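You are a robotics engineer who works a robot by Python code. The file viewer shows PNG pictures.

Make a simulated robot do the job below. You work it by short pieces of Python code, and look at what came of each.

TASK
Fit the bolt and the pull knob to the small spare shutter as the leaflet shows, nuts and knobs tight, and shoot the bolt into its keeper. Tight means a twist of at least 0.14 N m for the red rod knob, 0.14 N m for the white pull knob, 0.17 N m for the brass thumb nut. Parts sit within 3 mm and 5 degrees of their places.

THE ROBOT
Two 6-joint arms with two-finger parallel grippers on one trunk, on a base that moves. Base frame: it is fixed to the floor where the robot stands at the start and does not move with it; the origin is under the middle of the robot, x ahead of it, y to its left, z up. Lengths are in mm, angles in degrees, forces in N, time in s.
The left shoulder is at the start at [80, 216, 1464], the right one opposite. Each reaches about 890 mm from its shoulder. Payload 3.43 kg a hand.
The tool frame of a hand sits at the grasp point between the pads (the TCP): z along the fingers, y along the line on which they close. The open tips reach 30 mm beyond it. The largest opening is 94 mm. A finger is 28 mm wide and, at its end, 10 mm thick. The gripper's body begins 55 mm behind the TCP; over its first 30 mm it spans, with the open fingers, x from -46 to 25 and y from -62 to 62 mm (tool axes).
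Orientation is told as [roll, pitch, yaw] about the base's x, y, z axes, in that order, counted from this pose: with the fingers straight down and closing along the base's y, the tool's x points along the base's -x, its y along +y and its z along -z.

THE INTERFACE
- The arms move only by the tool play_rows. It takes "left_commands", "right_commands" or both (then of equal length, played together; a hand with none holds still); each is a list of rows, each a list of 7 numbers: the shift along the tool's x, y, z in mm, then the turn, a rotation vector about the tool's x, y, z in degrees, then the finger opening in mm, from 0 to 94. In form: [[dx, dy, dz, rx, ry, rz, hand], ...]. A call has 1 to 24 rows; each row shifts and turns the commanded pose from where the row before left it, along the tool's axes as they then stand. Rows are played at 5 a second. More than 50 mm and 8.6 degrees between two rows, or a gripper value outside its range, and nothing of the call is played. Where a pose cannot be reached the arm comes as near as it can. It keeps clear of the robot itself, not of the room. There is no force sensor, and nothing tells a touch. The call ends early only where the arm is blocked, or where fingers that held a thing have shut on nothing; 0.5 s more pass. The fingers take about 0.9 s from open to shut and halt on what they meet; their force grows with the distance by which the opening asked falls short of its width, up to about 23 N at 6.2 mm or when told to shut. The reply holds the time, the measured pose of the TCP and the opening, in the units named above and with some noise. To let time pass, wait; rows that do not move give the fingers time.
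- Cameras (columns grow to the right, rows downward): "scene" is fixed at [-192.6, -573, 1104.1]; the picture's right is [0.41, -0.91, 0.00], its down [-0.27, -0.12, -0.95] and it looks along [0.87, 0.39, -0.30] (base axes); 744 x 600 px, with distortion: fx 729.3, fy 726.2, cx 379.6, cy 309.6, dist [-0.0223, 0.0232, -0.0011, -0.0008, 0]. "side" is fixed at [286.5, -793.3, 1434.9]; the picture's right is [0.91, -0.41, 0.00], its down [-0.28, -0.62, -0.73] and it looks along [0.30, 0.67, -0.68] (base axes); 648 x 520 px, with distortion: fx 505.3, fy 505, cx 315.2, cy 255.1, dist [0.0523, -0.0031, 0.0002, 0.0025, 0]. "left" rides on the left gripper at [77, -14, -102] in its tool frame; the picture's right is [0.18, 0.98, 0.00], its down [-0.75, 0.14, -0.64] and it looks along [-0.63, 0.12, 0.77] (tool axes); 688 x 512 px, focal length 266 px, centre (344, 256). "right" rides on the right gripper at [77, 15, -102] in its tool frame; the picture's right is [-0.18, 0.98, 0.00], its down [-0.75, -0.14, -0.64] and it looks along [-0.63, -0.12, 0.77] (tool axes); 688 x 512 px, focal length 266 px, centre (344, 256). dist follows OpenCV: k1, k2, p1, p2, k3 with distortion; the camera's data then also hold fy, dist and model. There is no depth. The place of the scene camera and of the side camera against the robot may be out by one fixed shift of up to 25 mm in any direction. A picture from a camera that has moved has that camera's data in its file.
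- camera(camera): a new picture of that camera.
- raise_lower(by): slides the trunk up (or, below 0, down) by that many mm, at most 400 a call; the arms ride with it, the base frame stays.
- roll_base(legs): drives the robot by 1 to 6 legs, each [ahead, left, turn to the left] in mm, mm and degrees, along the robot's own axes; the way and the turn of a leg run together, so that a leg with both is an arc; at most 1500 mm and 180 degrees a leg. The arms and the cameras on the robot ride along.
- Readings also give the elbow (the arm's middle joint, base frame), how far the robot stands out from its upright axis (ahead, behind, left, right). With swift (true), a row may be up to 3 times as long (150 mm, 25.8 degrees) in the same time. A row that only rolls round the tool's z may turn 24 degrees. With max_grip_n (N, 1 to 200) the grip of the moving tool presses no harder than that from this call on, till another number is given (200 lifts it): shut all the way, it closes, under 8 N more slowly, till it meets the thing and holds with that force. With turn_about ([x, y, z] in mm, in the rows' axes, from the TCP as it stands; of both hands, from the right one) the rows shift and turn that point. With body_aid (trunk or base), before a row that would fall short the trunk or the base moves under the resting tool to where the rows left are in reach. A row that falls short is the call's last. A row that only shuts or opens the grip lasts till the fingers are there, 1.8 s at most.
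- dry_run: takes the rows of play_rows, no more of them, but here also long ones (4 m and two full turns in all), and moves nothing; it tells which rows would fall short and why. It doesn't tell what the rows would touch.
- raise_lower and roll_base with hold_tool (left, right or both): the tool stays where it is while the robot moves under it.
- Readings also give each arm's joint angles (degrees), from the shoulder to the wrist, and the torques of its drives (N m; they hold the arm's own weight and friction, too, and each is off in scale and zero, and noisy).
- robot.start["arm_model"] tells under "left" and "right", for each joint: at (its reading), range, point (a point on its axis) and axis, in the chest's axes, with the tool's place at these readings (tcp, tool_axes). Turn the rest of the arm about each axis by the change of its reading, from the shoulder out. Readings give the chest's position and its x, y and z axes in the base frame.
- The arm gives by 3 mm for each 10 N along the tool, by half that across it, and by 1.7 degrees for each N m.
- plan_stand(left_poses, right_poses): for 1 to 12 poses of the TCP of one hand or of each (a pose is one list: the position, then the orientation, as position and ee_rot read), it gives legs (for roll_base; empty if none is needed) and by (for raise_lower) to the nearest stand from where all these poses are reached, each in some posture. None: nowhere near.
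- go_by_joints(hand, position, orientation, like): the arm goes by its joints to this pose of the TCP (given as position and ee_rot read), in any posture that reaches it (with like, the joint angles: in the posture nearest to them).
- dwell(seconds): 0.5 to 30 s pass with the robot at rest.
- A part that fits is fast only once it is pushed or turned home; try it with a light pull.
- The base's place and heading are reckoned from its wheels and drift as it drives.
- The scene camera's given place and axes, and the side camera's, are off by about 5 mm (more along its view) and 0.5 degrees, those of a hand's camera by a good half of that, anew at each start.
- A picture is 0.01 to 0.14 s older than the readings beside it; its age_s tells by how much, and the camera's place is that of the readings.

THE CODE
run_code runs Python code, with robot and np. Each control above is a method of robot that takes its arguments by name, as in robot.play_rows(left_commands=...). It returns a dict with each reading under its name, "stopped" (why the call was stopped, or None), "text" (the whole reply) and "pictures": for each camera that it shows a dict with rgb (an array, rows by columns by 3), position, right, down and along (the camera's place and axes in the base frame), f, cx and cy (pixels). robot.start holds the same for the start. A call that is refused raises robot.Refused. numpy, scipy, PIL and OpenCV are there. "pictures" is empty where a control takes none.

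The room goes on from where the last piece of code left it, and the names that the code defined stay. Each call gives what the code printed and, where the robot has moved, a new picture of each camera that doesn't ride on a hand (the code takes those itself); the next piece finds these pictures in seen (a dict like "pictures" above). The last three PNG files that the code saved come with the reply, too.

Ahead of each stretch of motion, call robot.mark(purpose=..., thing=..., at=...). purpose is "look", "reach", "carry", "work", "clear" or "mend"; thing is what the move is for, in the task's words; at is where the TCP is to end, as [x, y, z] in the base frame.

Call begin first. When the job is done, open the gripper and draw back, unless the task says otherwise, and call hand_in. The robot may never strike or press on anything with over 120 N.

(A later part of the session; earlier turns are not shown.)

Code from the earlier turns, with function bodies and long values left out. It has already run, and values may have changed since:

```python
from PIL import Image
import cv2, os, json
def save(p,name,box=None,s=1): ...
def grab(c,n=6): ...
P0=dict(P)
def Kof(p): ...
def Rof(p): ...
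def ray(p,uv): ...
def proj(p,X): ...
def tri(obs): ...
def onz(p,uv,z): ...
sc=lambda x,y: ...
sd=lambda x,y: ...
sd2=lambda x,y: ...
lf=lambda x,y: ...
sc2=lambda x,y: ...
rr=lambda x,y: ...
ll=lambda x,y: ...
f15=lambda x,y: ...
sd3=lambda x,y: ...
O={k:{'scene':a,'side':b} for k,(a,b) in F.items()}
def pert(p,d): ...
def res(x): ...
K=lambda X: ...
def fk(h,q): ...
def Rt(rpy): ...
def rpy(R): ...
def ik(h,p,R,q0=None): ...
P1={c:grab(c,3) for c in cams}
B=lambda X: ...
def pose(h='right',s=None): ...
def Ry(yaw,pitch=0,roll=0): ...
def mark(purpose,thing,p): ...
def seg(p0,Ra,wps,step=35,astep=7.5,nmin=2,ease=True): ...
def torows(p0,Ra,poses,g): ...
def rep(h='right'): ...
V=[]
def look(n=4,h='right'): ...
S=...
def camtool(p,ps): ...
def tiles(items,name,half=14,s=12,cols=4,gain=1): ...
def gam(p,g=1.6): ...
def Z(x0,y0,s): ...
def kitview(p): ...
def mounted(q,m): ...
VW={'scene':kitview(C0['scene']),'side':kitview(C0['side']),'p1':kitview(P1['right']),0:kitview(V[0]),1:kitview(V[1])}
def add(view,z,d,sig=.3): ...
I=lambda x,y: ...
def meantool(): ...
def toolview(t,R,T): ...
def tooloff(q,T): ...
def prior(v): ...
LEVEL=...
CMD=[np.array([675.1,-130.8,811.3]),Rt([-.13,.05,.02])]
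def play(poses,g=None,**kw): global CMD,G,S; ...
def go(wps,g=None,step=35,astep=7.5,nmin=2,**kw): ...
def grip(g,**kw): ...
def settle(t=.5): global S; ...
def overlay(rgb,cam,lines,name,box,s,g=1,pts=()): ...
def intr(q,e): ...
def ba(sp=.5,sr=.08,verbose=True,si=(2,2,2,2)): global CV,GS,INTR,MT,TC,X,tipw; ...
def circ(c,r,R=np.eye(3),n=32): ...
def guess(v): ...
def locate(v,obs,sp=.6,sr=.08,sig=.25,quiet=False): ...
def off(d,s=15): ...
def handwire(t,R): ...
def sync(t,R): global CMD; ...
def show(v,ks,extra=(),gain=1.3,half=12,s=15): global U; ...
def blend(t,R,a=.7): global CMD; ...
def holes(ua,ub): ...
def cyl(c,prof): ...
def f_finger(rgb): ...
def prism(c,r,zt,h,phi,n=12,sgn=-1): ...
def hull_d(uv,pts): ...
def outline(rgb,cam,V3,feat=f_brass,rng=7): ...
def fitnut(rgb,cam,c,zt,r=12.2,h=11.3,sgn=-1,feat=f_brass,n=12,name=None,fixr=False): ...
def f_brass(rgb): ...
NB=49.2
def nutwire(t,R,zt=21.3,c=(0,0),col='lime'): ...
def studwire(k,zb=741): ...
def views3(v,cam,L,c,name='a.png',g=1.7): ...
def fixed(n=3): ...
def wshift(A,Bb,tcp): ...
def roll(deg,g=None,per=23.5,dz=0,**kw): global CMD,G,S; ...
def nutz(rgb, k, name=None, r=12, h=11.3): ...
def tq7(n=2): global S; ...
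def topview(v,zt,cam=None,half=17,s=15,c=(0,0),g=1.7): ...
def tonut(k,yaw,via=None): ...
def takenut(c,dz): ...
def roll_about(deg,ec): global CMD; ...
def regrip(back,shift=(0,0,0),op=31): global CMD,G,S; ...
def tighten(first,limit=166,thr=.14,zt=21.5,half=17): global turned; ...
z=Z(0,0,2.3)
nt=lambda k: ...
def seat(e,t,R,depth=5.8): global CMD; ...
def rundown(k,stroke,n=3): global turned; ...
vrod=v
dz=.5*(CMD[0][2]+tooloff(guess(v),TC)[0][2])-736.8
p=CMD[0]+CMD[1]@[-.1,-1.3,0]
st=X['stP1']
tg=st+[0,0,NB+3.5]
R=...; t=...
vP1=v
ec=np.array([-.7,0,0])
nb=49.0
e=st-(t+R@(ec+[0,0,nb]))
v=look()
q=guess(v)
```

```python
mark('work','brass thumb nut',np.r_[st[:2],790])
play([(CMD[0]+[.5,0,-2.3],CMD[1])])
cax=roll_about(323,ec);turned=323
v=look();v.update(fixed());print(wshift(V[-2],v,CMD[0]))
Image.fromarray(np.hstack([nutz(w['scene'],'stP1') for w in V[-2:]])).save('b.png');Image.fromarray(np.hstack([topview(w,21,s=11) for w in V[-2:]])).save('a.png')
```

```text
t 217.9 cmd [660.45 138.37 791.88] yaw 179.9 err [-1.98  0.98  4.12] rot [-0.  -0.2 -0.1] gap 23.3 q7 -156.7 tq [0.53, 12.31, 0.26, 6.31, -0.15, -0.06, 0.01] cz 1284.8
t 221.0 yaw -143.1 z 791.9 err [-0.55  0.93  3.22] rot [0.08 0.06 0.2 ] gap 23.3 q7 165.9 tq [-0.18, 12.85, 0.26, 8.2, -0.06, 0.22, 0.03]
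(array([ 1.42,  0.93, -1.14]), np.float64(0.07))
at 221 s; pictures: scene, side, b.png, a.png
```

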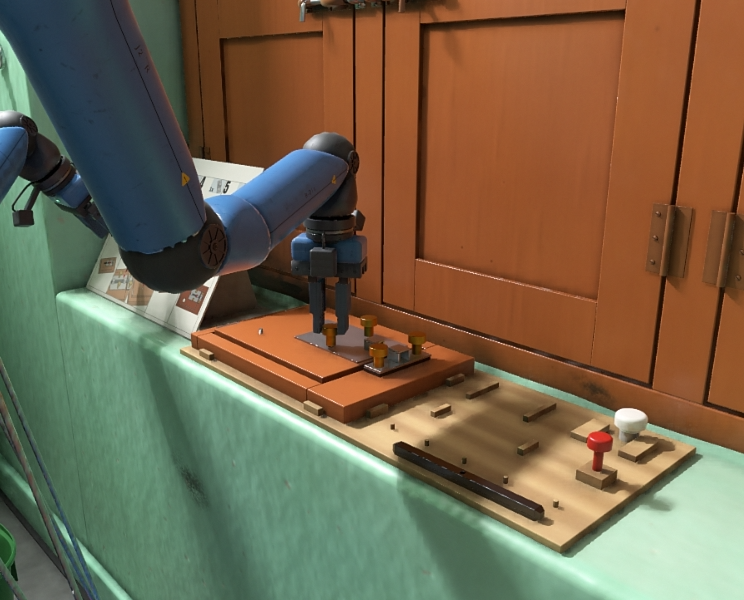

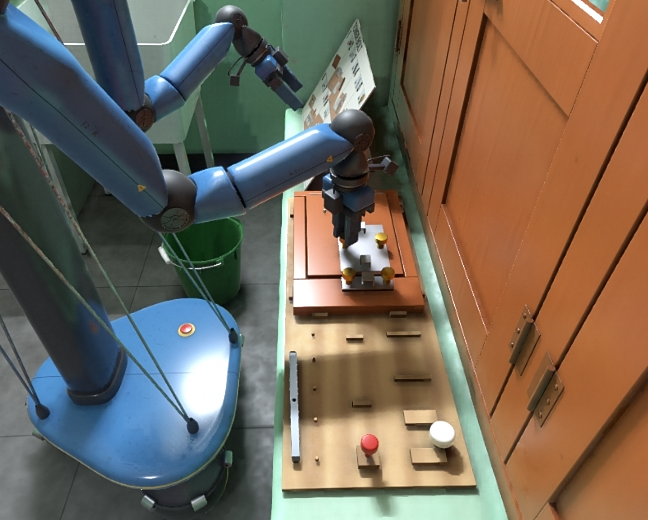

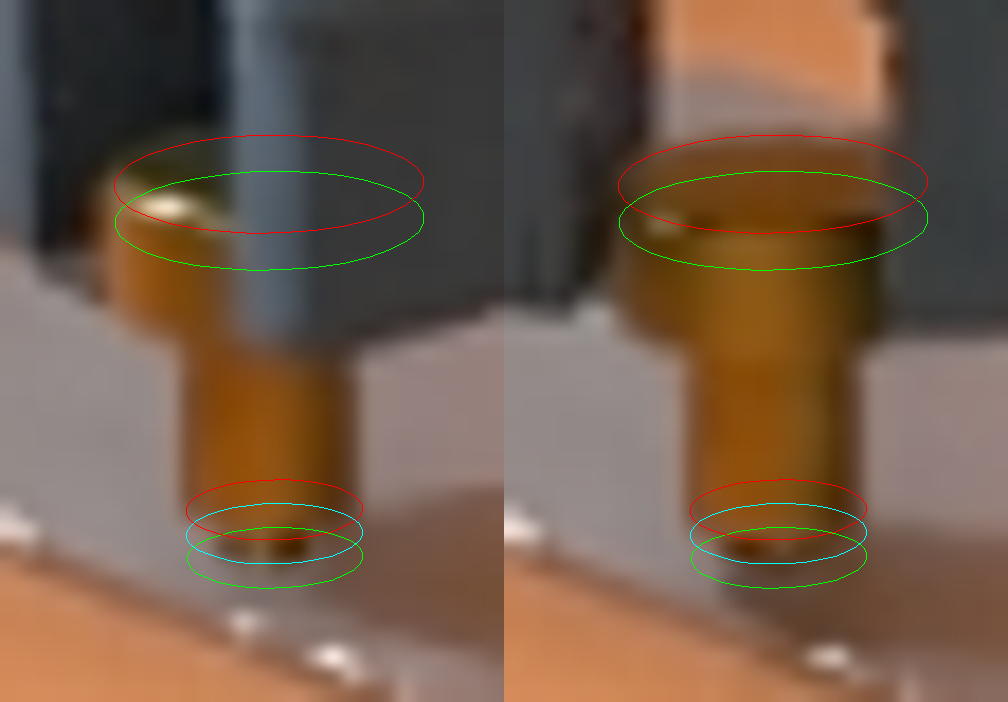

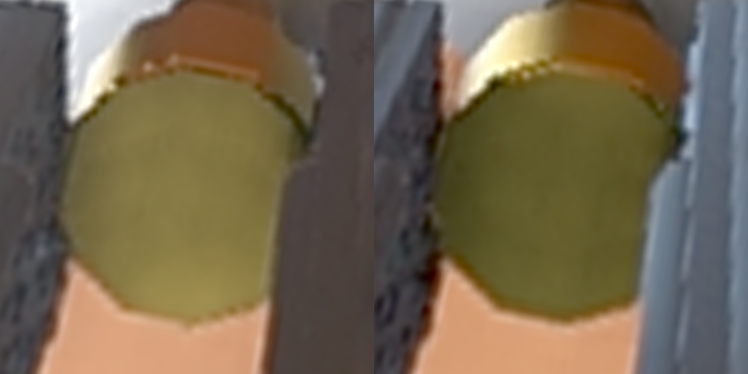

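```python
cax=cax+[0,0,-.6]
pics,tq=rundown('stP1',330)
if tq<=.13:
    regrip(330,np.array([0,0,-.4]));tighten(160)
pics.append(fixed())
Image.fromarray(np.hstack([nutz(w['scene'],'stP1')[:,60:450] for w in pics])).save('b.png')
v=look();save(gam(v,1.2),'r.png',(0,0,688,340),2.3)
```

```text
t 226.1 cmd [659.75 138.37 791.28] yaw -173.1 err [-0.55 -0.23  0.62] rot [-0.02  0.2   0.3 ] gap 23.6 q7 -164.0 tq [1.04, 15.24, 0.31, 9.58, -0.46, -0.06, 0.07] cz 1283.6
t 229.5 yaw -143.1 z 791.3 err [-0.33 -0.25  0.32] rot [-0.1 -0.2  0.1] gap 23.6 q7 166.2 tq [0.35, 15.54, 0.31, 9.69, -0.09, 0.17, -0.03]
t 234.1 cmd [659.75 138.37 790.68] yaw -173.1 err [-0.65  0.27  0.32] rot [0.4  0.05 0.1 ] gap 23.5 q7 -163.9 tq [1.32, 15.18, 0.4, 9.71, -0.61, -0.1, 0.05] cz 1283.6
t 237.6 yaw -143.1 z 790.7 err [-0.66  0.81 -0.28] rot [ 0.12 -0.16 -0.1 ] gap 23.5 q7 166.4 tq [0.39, 16.72, 0.24, 10.32, -0.1, 0.02, 0.01]
t 242.6 cmd [659.75 138.37 790.08] yaw -173.1 err [ 0.38  0.92 -0.88] rot [-0.01  0.1  -0.2 ] gap 23.7 q7 -163.8 tq [1.11, 15.1, 0.33, 9.98, -0.26, 0.01, -0.02] cz 1283.6
t 246.1 yaw -143.1 z 790.1 err [-0.52  0.21 -0.88] rot [ 0.16  0.12 -0.2 ] gap 23.7 q7 166.4 tq [2.33, 15.41, 0.3, 10.15, -0.69, -0.12, 0.07]
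t 250.7 cmd [659.75 138.37 789.68] yaw -173.1 err [ 0.95  0.07 -1.38] rot [ 0.29  0.13 -0.2 ] gap 23.7 q7 -163.8 tq [1.55, 15.45, 0.25, 9.3, -0.88, -0.14, 0.05] cz 1283.6
t 252.6 yaw 26.9 z 789.7 err [-1.05 -1.1  -0.78] rot [-0.05  0.31 -0.2 ] gap 23.7 q7 -3.8 tq [1.01, 16.41, 0.33, 9.53, -0.49, 0.48, 0.18]
t 253.1 yaw 6.9 z 789.7 err [ 1.53 -0.01 -1.08] rot [ 0.21 -0.08  0.1 ] gap 23.7 q7 15.9 tq [1.54, 14.97, 0.36, 9.49, -0.54, 0.05, 0.18]
turned 1493 hits 2
at 253 s; pictures: scene, side, a.png, b.png, r.png
```

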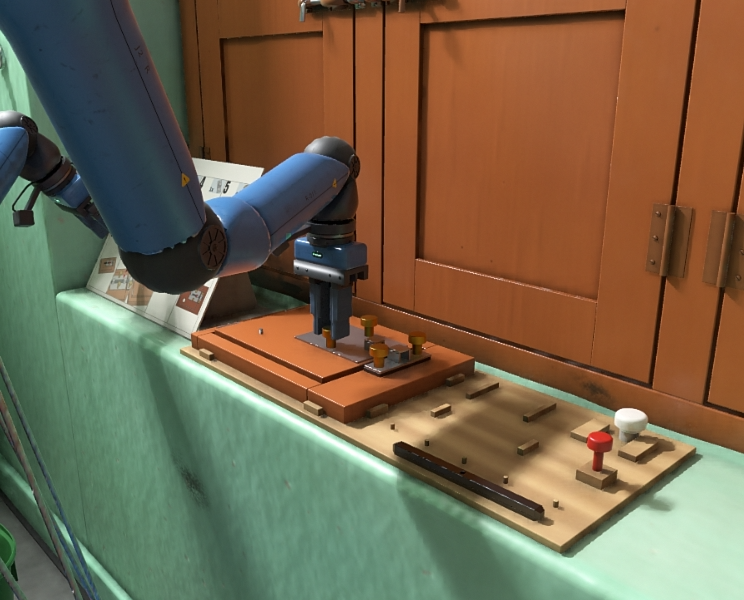

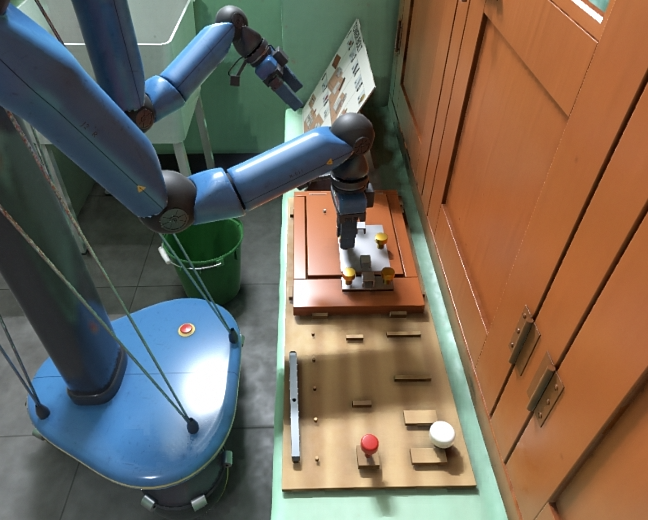

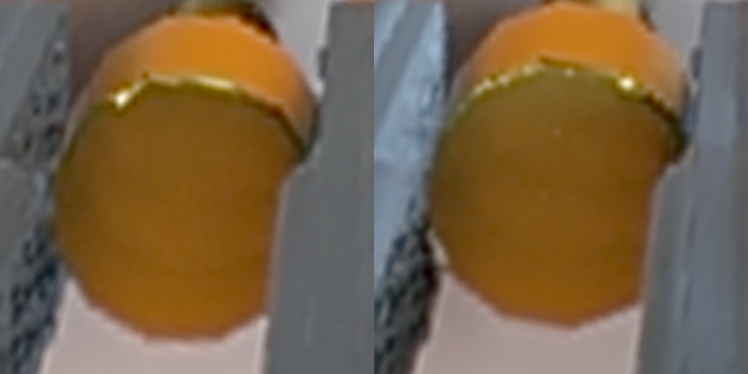

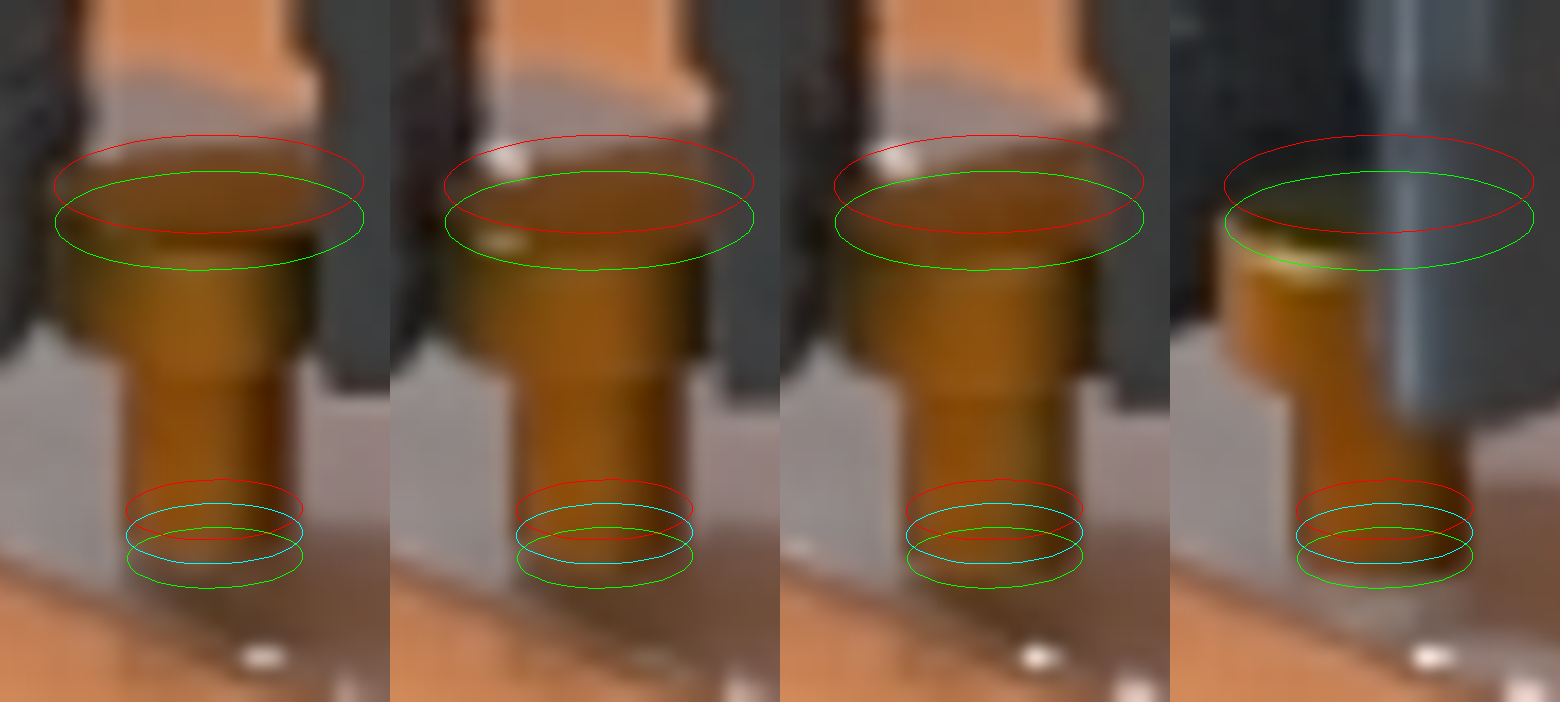

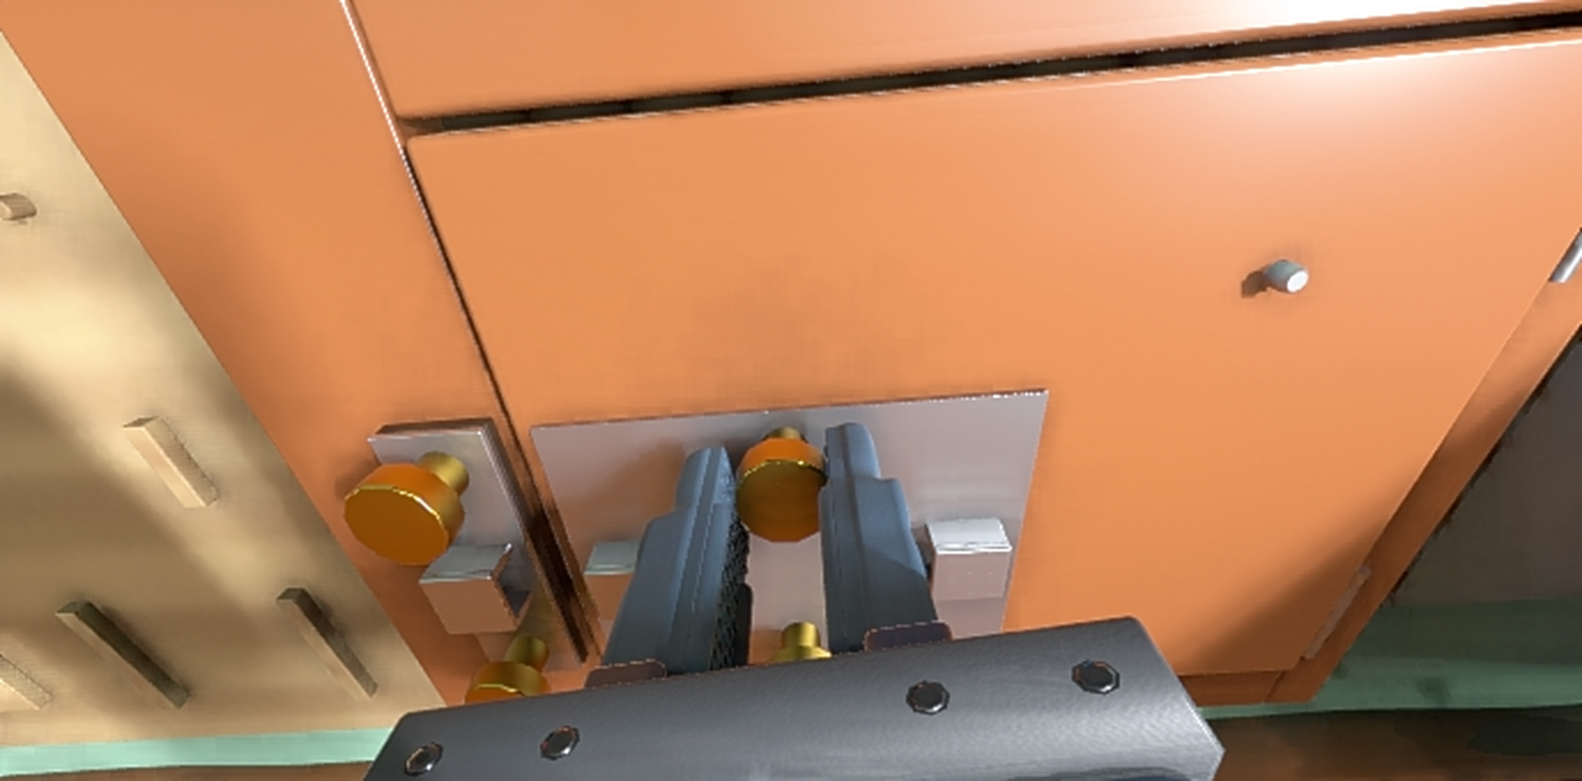

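```python
vcur=v;z=Z(0,0,2.3)
for w in(vcur,vP1,vrod,V[19]): VW[w['id']]=prior(w)
add(vcur['id'],z,dict(stW=(1297,280),leafFR=(408,141),mFR=(531,428),mFL=(1047,391),nK1=(397,527),aL1=(931,552),aL2=(1011,549),aL3=(1003,597),aL4=(930,600),aK1=(419,583),aK2=(493,580),aK3=(513,630),aK4=(447,634)),.4)
add(vP1['id'],z,dict(mFR=(1024,431),mFL=(582,511),mBL=(405,153),nK1=(1182,411),aL1=(609,398),aL2=(539,411),aL3=(500,342),aL4=(580,323),aK1=(1238,279),aK2=(1137,297),aK3=(1147,196),aK4=(1259,172),stW=(472,598),shFR=(1223,600),leafFR=(1030,582)),.45)
add(vrod['id'],z,dict(rod_h=(929,454),n4=(773,477),boardBR=(170,605),red=(386,529),white=(336,705),rA=(714,161),rB=(678,206),rD=(1088,612)),.5)
add(19,z,dict(rD=(856,199),rC=(809,227),n2=(666,260),n1=(783,470)),.5)
add(1,Z(0,0,2),dict(rA=(80,33),rB=(112,84)),.6);add(0,Z(140,0,3.2),dict(rA=(151,90),rB=(169,127)),.6)
for k,a,b in[('rA',sc(697,683),sd(121,863)),('rB',sc(727,662),sd(164,860)),('rD',sc(141,426),sd(107,292)),('rC',sc(172,407),sd(145,290))]:
    add('scene',I,{k:a},.7);add('side',I,{k:b},.7)
LEVEL+=[['rA','rB','rC','rD','rod_h'],['mFR','mFL'],['aL1','aL2','aL3','aL4']]
ba(si=(1,1,1,1),verbose=False)
for k in['stK1','stK2','stP1','stP2','stW','leafFR','mFR','mFL','nK1','aL1','aL2','aL3','aL4','aK1','aK2','aK3','aK4','rA','rB','rC','rD','rod_h','red','white','boardFR']: print(k,X[k])
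for u in[(920,250),(1018,229),(1016,315),(928,334)]: print('gR',onz(CV[vP1['id']],z(*u),X['aL1'][2]))
for k in('lfTR','lfTL','lfBL'): print(k,tri([(CV[c],O[k][c]) for c in('scene','side')]))
print('strut foot',tri([(CV['scene'],lf(935,885)),(CV['side'],sd3(503,965))]))
save(P1['scene'],'s.png',(160,150,330,360),6)
```

```text
cost 248.93013003102467 485 mount [ 2.38  3.63 -5.35  0.58 -0.27  0.21] tip [13.09  1.56  1.  ] intr [-0.32  0.16 -0.19 -0.45] cam in tool [  77.52   16.9  -108.83]
scene [ 4.08  5.77  5.16  0.11 -0.03  0.13] 0.41
side [ 2.59  7.36  6.07 -0.03 -0.02  0.22] 0.27
p1 [ 0.12 -0.22  0.06 -0.04 -0.04 -0.03] 0.3
0 [-0.29 -1.08  0.38  0.04  0.    0.03] 0.43 [ 675.63 -130.9   991.88] [-0.05  0.11  0.03]
1 [ 0.25  0.6  -0.44  0.12  0.04  0.06] 0.34 [ 675.79 -130.93  812.02] [-0.05  0.08  0.06]
2 [-0.24  0.96  0.06 -0.09  0.09  0.  ] 0.38 [ 691.72 -227.96  768.13] [-0.02  0.16  0.6 ]
3 [-0.39 -0.32  0.1  -0.09 -0.01 -0.01] 0.33 [ 691.96 -226.34  750.09] [-0.05 -0.05  0.58]
6 [-0.22  0.45  0.11 -0.   -0.   -0.04] 0.42 [711.45  84.78 803.92] [ 0.24  0.05 -0.02]
7 [-0.27  0.17 -0.18  0.05  0.02 -0.02] 0.29 [699.17  88.58 783.58] [ 0.27  0.01 -0.  ]
9 [ 0.25 -0.07  0.18  0.    0.    0.09] 0.3 [ 778.85 -121.    760.03] [-0.13  6.1  77.17]
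14 [-0.22  0.19 -0.12  0.01 -0.02  0.  ] 0.36 [695.3   41.   770.33] [ 0.06 -0.   -0.39]
15 [ 0.24  0.07 -0.56 -0.01 -0.01 -0.01] 0.63 [689.18 -67.64 769.27] [-0.04 -0.22 12.81]
21 [ 0.63 -0.53  0.31 -0.04  0.02 -0.1 ] 0.31 [661.16  41.16 802.45] [  0.1   -0.28 164.91]
68 [ 0.41  0.11 -0.09  0.01  0.01  0.06] 0.57 [661.21 139.07 789.25] [ 0.25 -0.03  7.12]
60 [-0.11 -0.21  0.16 -0.02 -0.03 -0.02] 0.48 [660.83 139.85 801.27] [  0.21   0.08 179.84]
57 [-0.08 -0.44 -0.2  -0.03  0.02 -0.02] 0.45 [ 588.94 -220.96  773.56] [-0.12  0.08 59.84]
19 [ 0.03  0.18  0.07  0.01 -0.01  0.02] 0.17 [592.06 -55.47 771.63] [ 0.2  -0.15 74.8 ]
tips [-0.33 -0.14 -0.67  0.43  0.12  1.67  0.2   0.01  0.43  0.09 -0.46 -1.48 -0.02  0.35 -0.32  0.05 -0.23 -0.2   0.23 -0.05  0.34 -0.28 -0.11  0.41
  0.24  1.41]
stK1 [660.55  40.76 749.7 ]
stK2 [732.34  40.9  749.52]
stP1 [660.24 138.89 749.68]
stP2 [732.13 139.09 749.52]
stW [623.96 258.95 746.32]
leafFR [585.8   64.77 738.05]
mFR [648.81  71.04 742.57]
mFL [647.91 208.8  742.55]
nK1 [660.87  41.91 769.53]
aL1 [686.75 179.81 757.7 ]
aL2 [686.98 200.8  757.67]
aL3 [704.95 201.61 757.65]
aL4 [705.25 180.37 757.56]
aK1 [686.2   30.73 759.83]
aK2 [686.62  52.43 759.75]
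aK3 [706.51  52.81 759.54]
aK4 [706.49  31.23 759.75]
rA [ 556.92 -281.31  719.92]
rB [ 568.36 -281.07  720.23]
rC [ 562.79 -101.75  720.11]
rD [ 551.02 -102.06  720.05]
rod_h [ 559.43 -191.74  720.32]
red [ 664.44 -281.47  758.97]
white [ 773.32 -257.71  739.2 ]
boardFR [ 544.04 -321.16  708.02]
gR [705.33 100.07 757.7 ]
gR [705.29  78.86 757.7 ]
gR [687.18  78.63 757.7 ]
gR [686.84  99.27 757.7 ]
lfTR (array([730.16, 388.65, 965.53]), [array([-0., -0.]), array([0., 0.])])
lfTL (array([726.75, 806.49, 965.51]), [array([0.1, 0.1]), array([-0.1, -0.1])])
lfBL (array([575.89, 803.64, 707.26]), [array([0.1, 0.1]), array([-0. , -0.1])])
strut foot (array([758.35, 473.37, 704.29]), [array([-0.2, -0.2]), array([0.1, 0.2])])
at 253 s; pictures: s.png
```

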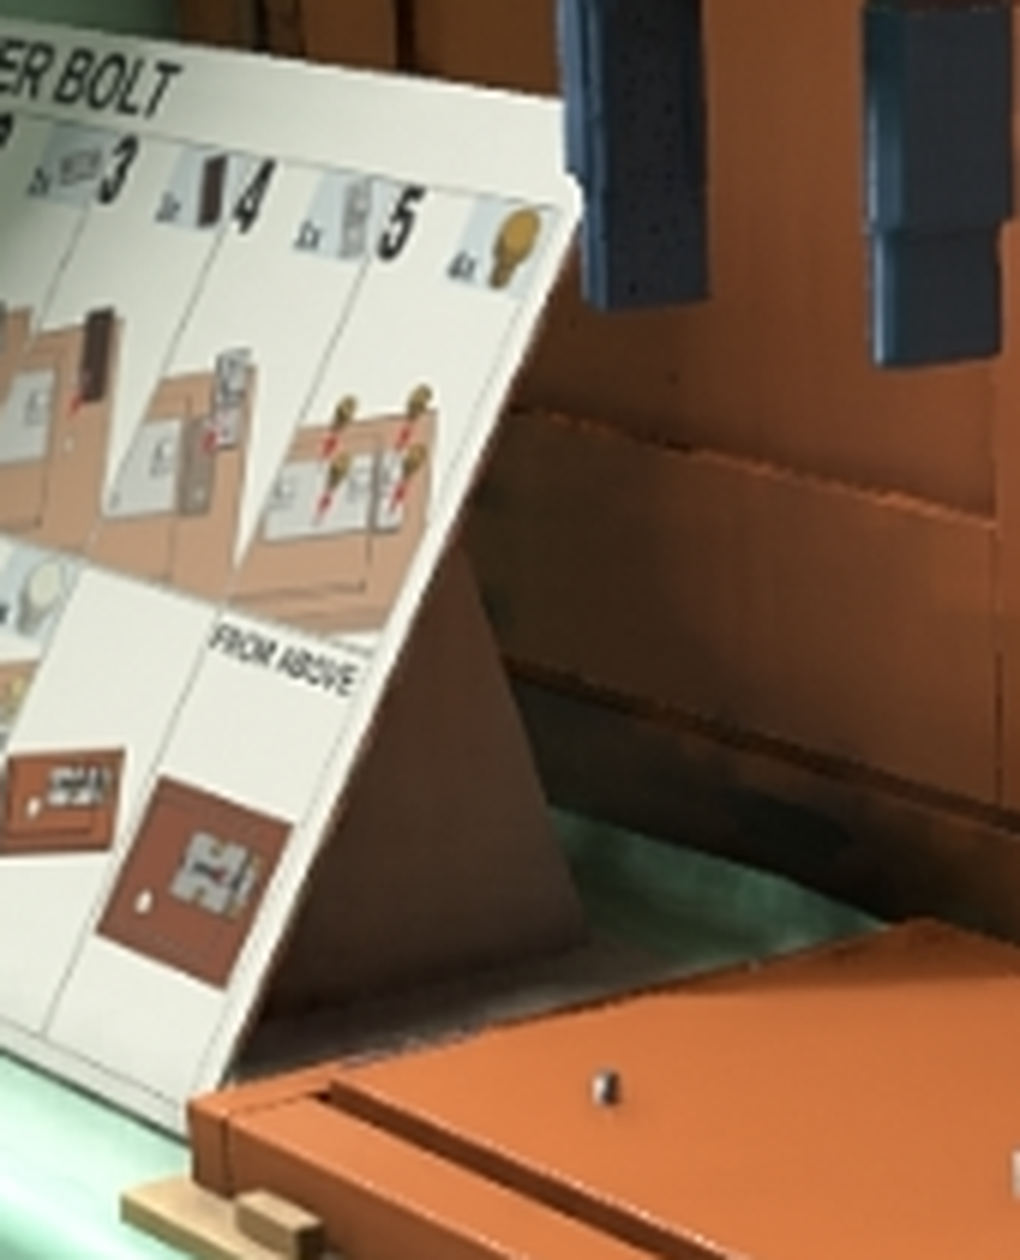

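```python
def chk(ps):
    ch=K(S['chest position']);q=np.array(S['right_joint angles']);out=[]
    for p,R in ps:
        q,e,_=ik('right',p-ch,R,q);out.append(np.r_[q,e])
    out=np.array(out);print('q min',out.min(0).round(0),'max',out.max(0).round(0))
mark('clear','brass thumb nut',np.r_[CMD[0][:2],809]);grip(34)
CMD[0]=CMD[0]+[.3,.3,0]
ra=(X['rA']+X['rB'])/2;rb=(X['rC']+X['rD'])/2;d=(rb-ra);d[2]=0;d/=np.linalg.norm(d);yr=np.degrees(np.arctan2(d[1],d[0]))
gr=(ra+rb)/2+14*d;gr[2]=740;print(gr,yr)
mark('reach','bolt rod',gr)
ps=seg(*CMD,[(np.r_[CMD[0][:2],809],Ry(12),1.3),((615,20,806),Ry(45)),((565,-160,775),Ry(86)),(gr+[0,0,19],Ry(yr),1),(gr+[0,0,15],Ry(yr),1.3)],astep=8)
chk(ps);play(ps,[34]*4+[26]*(len(ps)-4))
v=look();save(gam(v,1.2),'r.png',(0,0,688,340),2.3);show(v,['rod_h','rC','rD','n1'])
```

```text
t 254.1 cmd [659.75 138.37 789.68] yaw 6.9 err [-0.56 -0.46 -1.08] rot [ 0.31 -0.06 -0.4 ] gap 34.7 q7 16.4 tq [0.13, 15.45, 0.33, 9.46, 0.01, -0.03, 0.02] cz 1283.1
[ 559.32 -177.55  740.  ] 91.83242551374776
q min [ -23.    0.   -0.   87.    0. -112. -114.    0.] max [  22.   19.    0.  109.    0. -104.   14.    0.]
t 257.3 cmd [ 559.32 -177.55  755.  ] yaw 91.8 err [-1.31 -0.67 -0.3 ] rot [ 0.   -0.1  -0.12] gap 26.8 q7 -113.8 tq [-0.09, 8.69, 0.29, 10.11, -0.14, 0.07, 0.04] cz 1283.1
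at 257 s; pictures: scene, side, r.png, t.png
```

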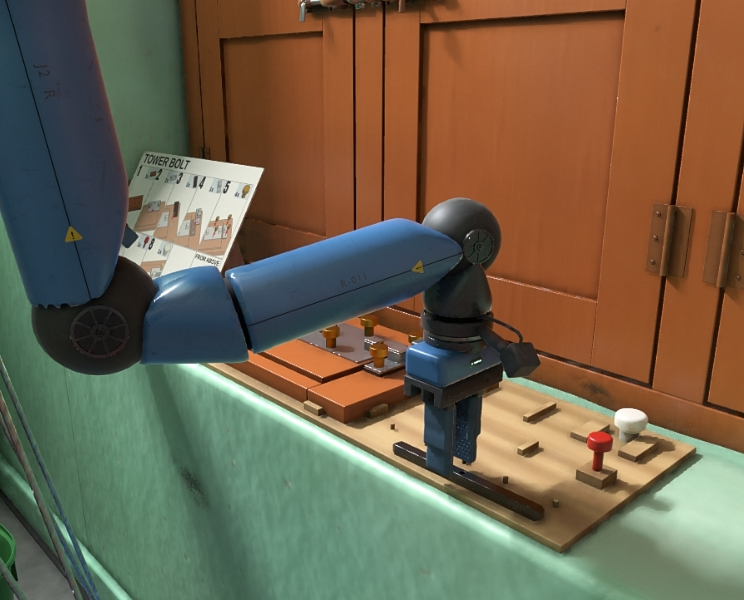

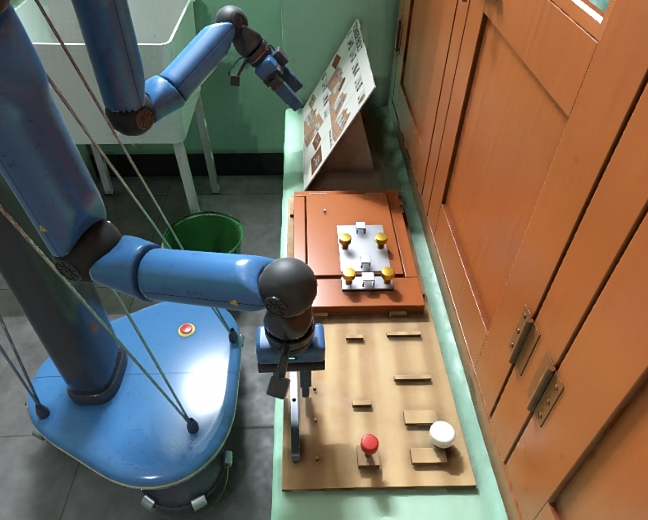

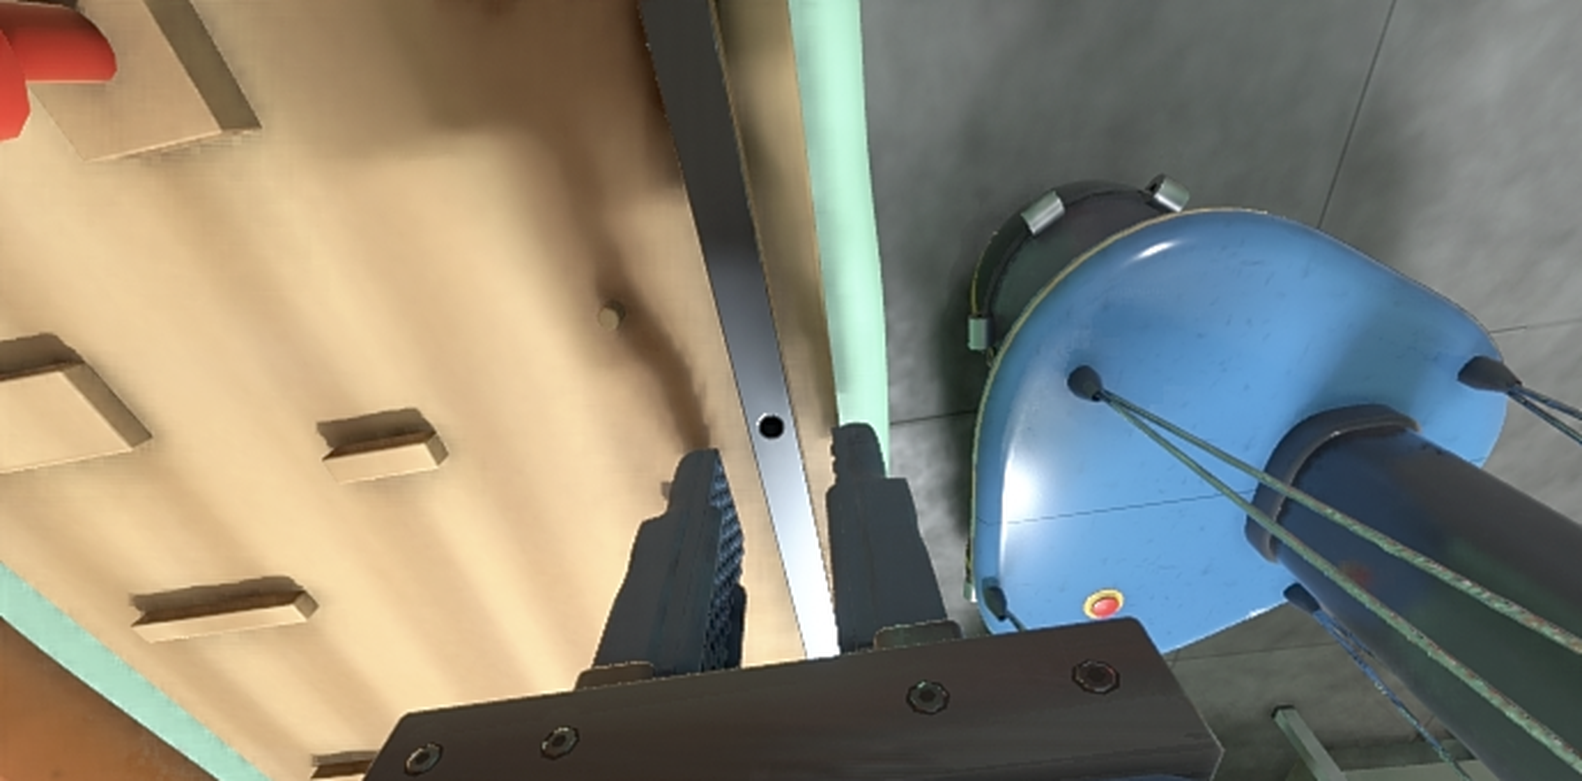

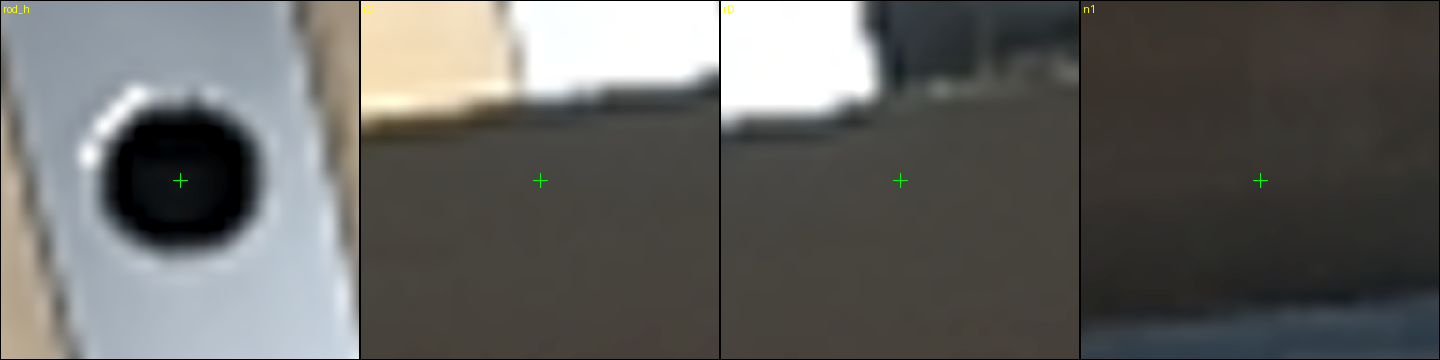

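```python
print(tooloff(guess(v),TC)[0])
go([(gr+[.4,.2,0],Ry(yr))],step=7);grip(0)
va=look();print(tooloff(guess(va),TC)[0])
mark('carry','bolt rod',(696,317,774))
go([(CMD[0]+[0,0,22],CMD[1],1.5),((575,-160,788),Ry(90.5))],step=25)
v=look();v.update(fixed())
def strip(v,zt,s=7):
    xs=np.arange(90,-65,-1/s);ys=np.arange(-14,14,1/s);yy,xx=np.meshgrid(ys,xs)
    uv=proj(TC,np.c_[xx.ravel(),yy.ravel(),np.full(xx.size,zt)]).reshape(*xx.shape,2).astype(np.float32)
    im=cv2.remap(gam(v,1.6),uv[...,0],uv[...,1],cv2.INTER_CUBIC)
    for y in(-6,6): im[::6,int((y+14)*s)]=(255,0,0)
    im[int((90-14)*s),::4]=(0,255,0);return im
Image.fromarray(np.hstack([strip(va,20),strip(v,20)])).save('a.png');save(gam(v,1.2),'r.png',(0,0,688,340),2.3)
```

```text
[ 558.43 -177.91  754.58]
t 258.5 cmd [ 559.72 -177.35  740.  ] yaw 91.8 err [-2.3  -1.77 -1.4 ] rot [ 0.01 -0.2  -0.22] gap 26.8 q7 -113.8 tq [0.5, 8.61, 0.37, 9.89, -0.05, 0.1, -0.01] cz 1283.1
t 259.5 cmd [ 559.72 -177.35  740.  ] yaw 91.8 err [-2.3  -1.77 -1.6 ] rot [ 0.01 -0.2  -0.22] gap 11.9 q7 -113.8 tq [0.35, 9.58, 0.32, 9.54, -0.04, -0.05, 0.02] cz 1283.1
[ 557.84 -178.36  738.62]
t 260.8 cmd [ 575. -160.  788.] yaw 90.5 err [-1.82  0.41 -0.1 ] rot [ 0.   -0.1  -0.19] gap 11.9 q7 -108.8 tq [0.57, 11.26, 0.36, 10.19, 0.03, 0.05, 0.03] cz 1283.1
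at 261 s; pictures: scene, side, a.png, r.png
```

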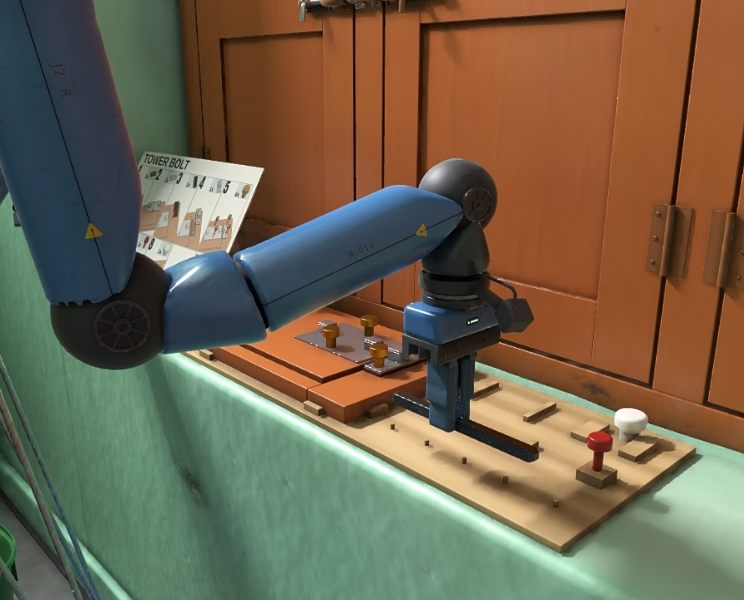

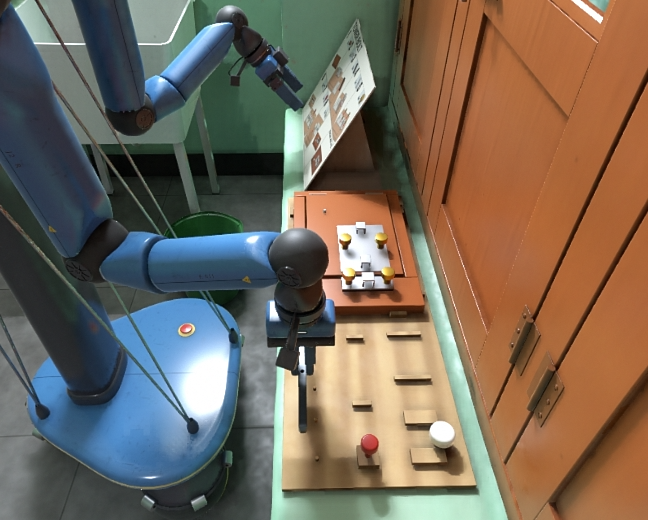

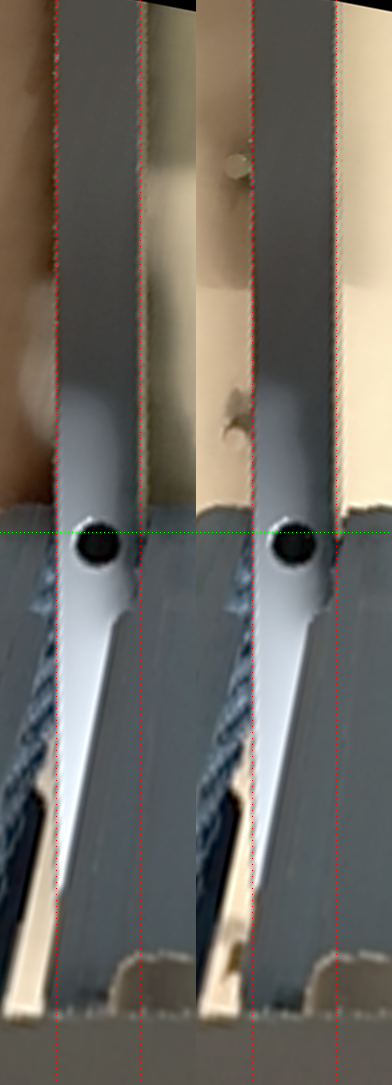

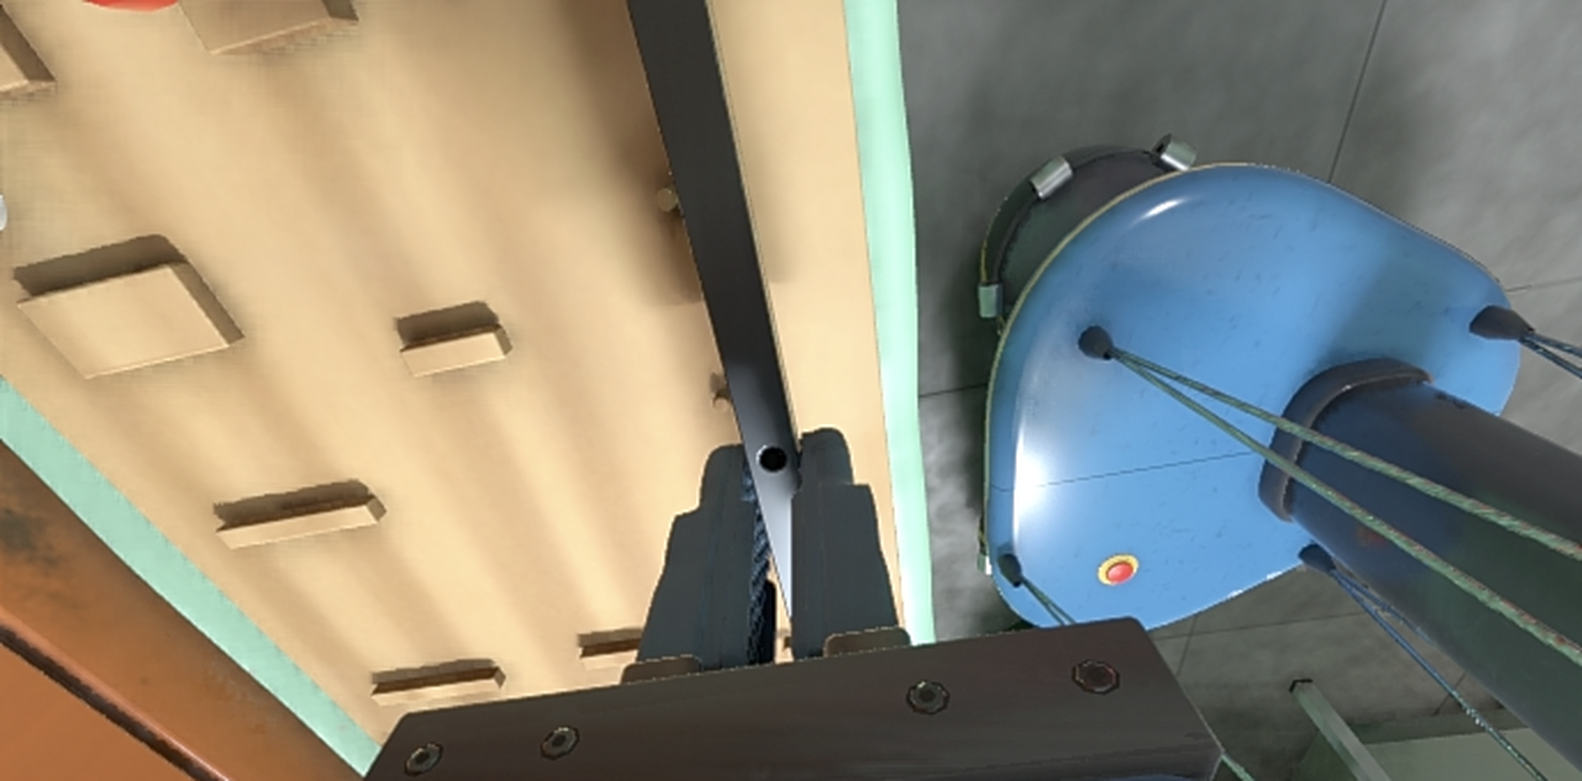

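```python
def rodwire(t,R,x0=13.1,zt=18.7,col='yellow',tip=3.0,hl=98):
    W=lambda A:np.array(A,float)@R.T+t;L=[]
    for y in(-1,1):
        for zz in(-1,1): L.append((W([[x0-hl,y*tip,zt+6+zz*tip],[x0-89.7,y*6,zt+6+zz*6],[x0+89.7,y*6,zt+6+zz*6],[x0+hl,y*tip,zt+6+zz*tip]]),col))
    return L
t,R=tooloff(guess(v),TC);print(t)
overlay(v['scene'],CV['scene'],rodwire(t,R),'a.png',(385,380,550,470),9.5,1.5)
overlay(P0['scene']['rgb'],CV['scene'],rodwire((ra+rb)/2,Ry(yr),0,0),'b.png',(385,435,550,525),9.5,1.5)
ps=seg(*CMD,[((606,0,790),Ry(90.3)),((612,235,792),Ry(90.3)),((655,298,795),Ry(90.3)),((696.5,320,794),Ry(90.3),1.5),((696.5,320,777),Ry(90.3),2),((696.5,319,774.5),Ry(90.3),1.3)],step=32)
chk(ps);print(len(ps),robot.dry_run(right_commands=torows(*CMD,ps[:24],0))['text'])
```

```text
[ 573.08 -159.69  787.96]
q min [ -39.    2.   -0.   39.    0. -109. -106.    0.] max [ 16.  45.   0. 107.   0. -84. -52.   0.]
21 every row is in reach
at 261 s; pictures: scene, side, a.png, b.png
```

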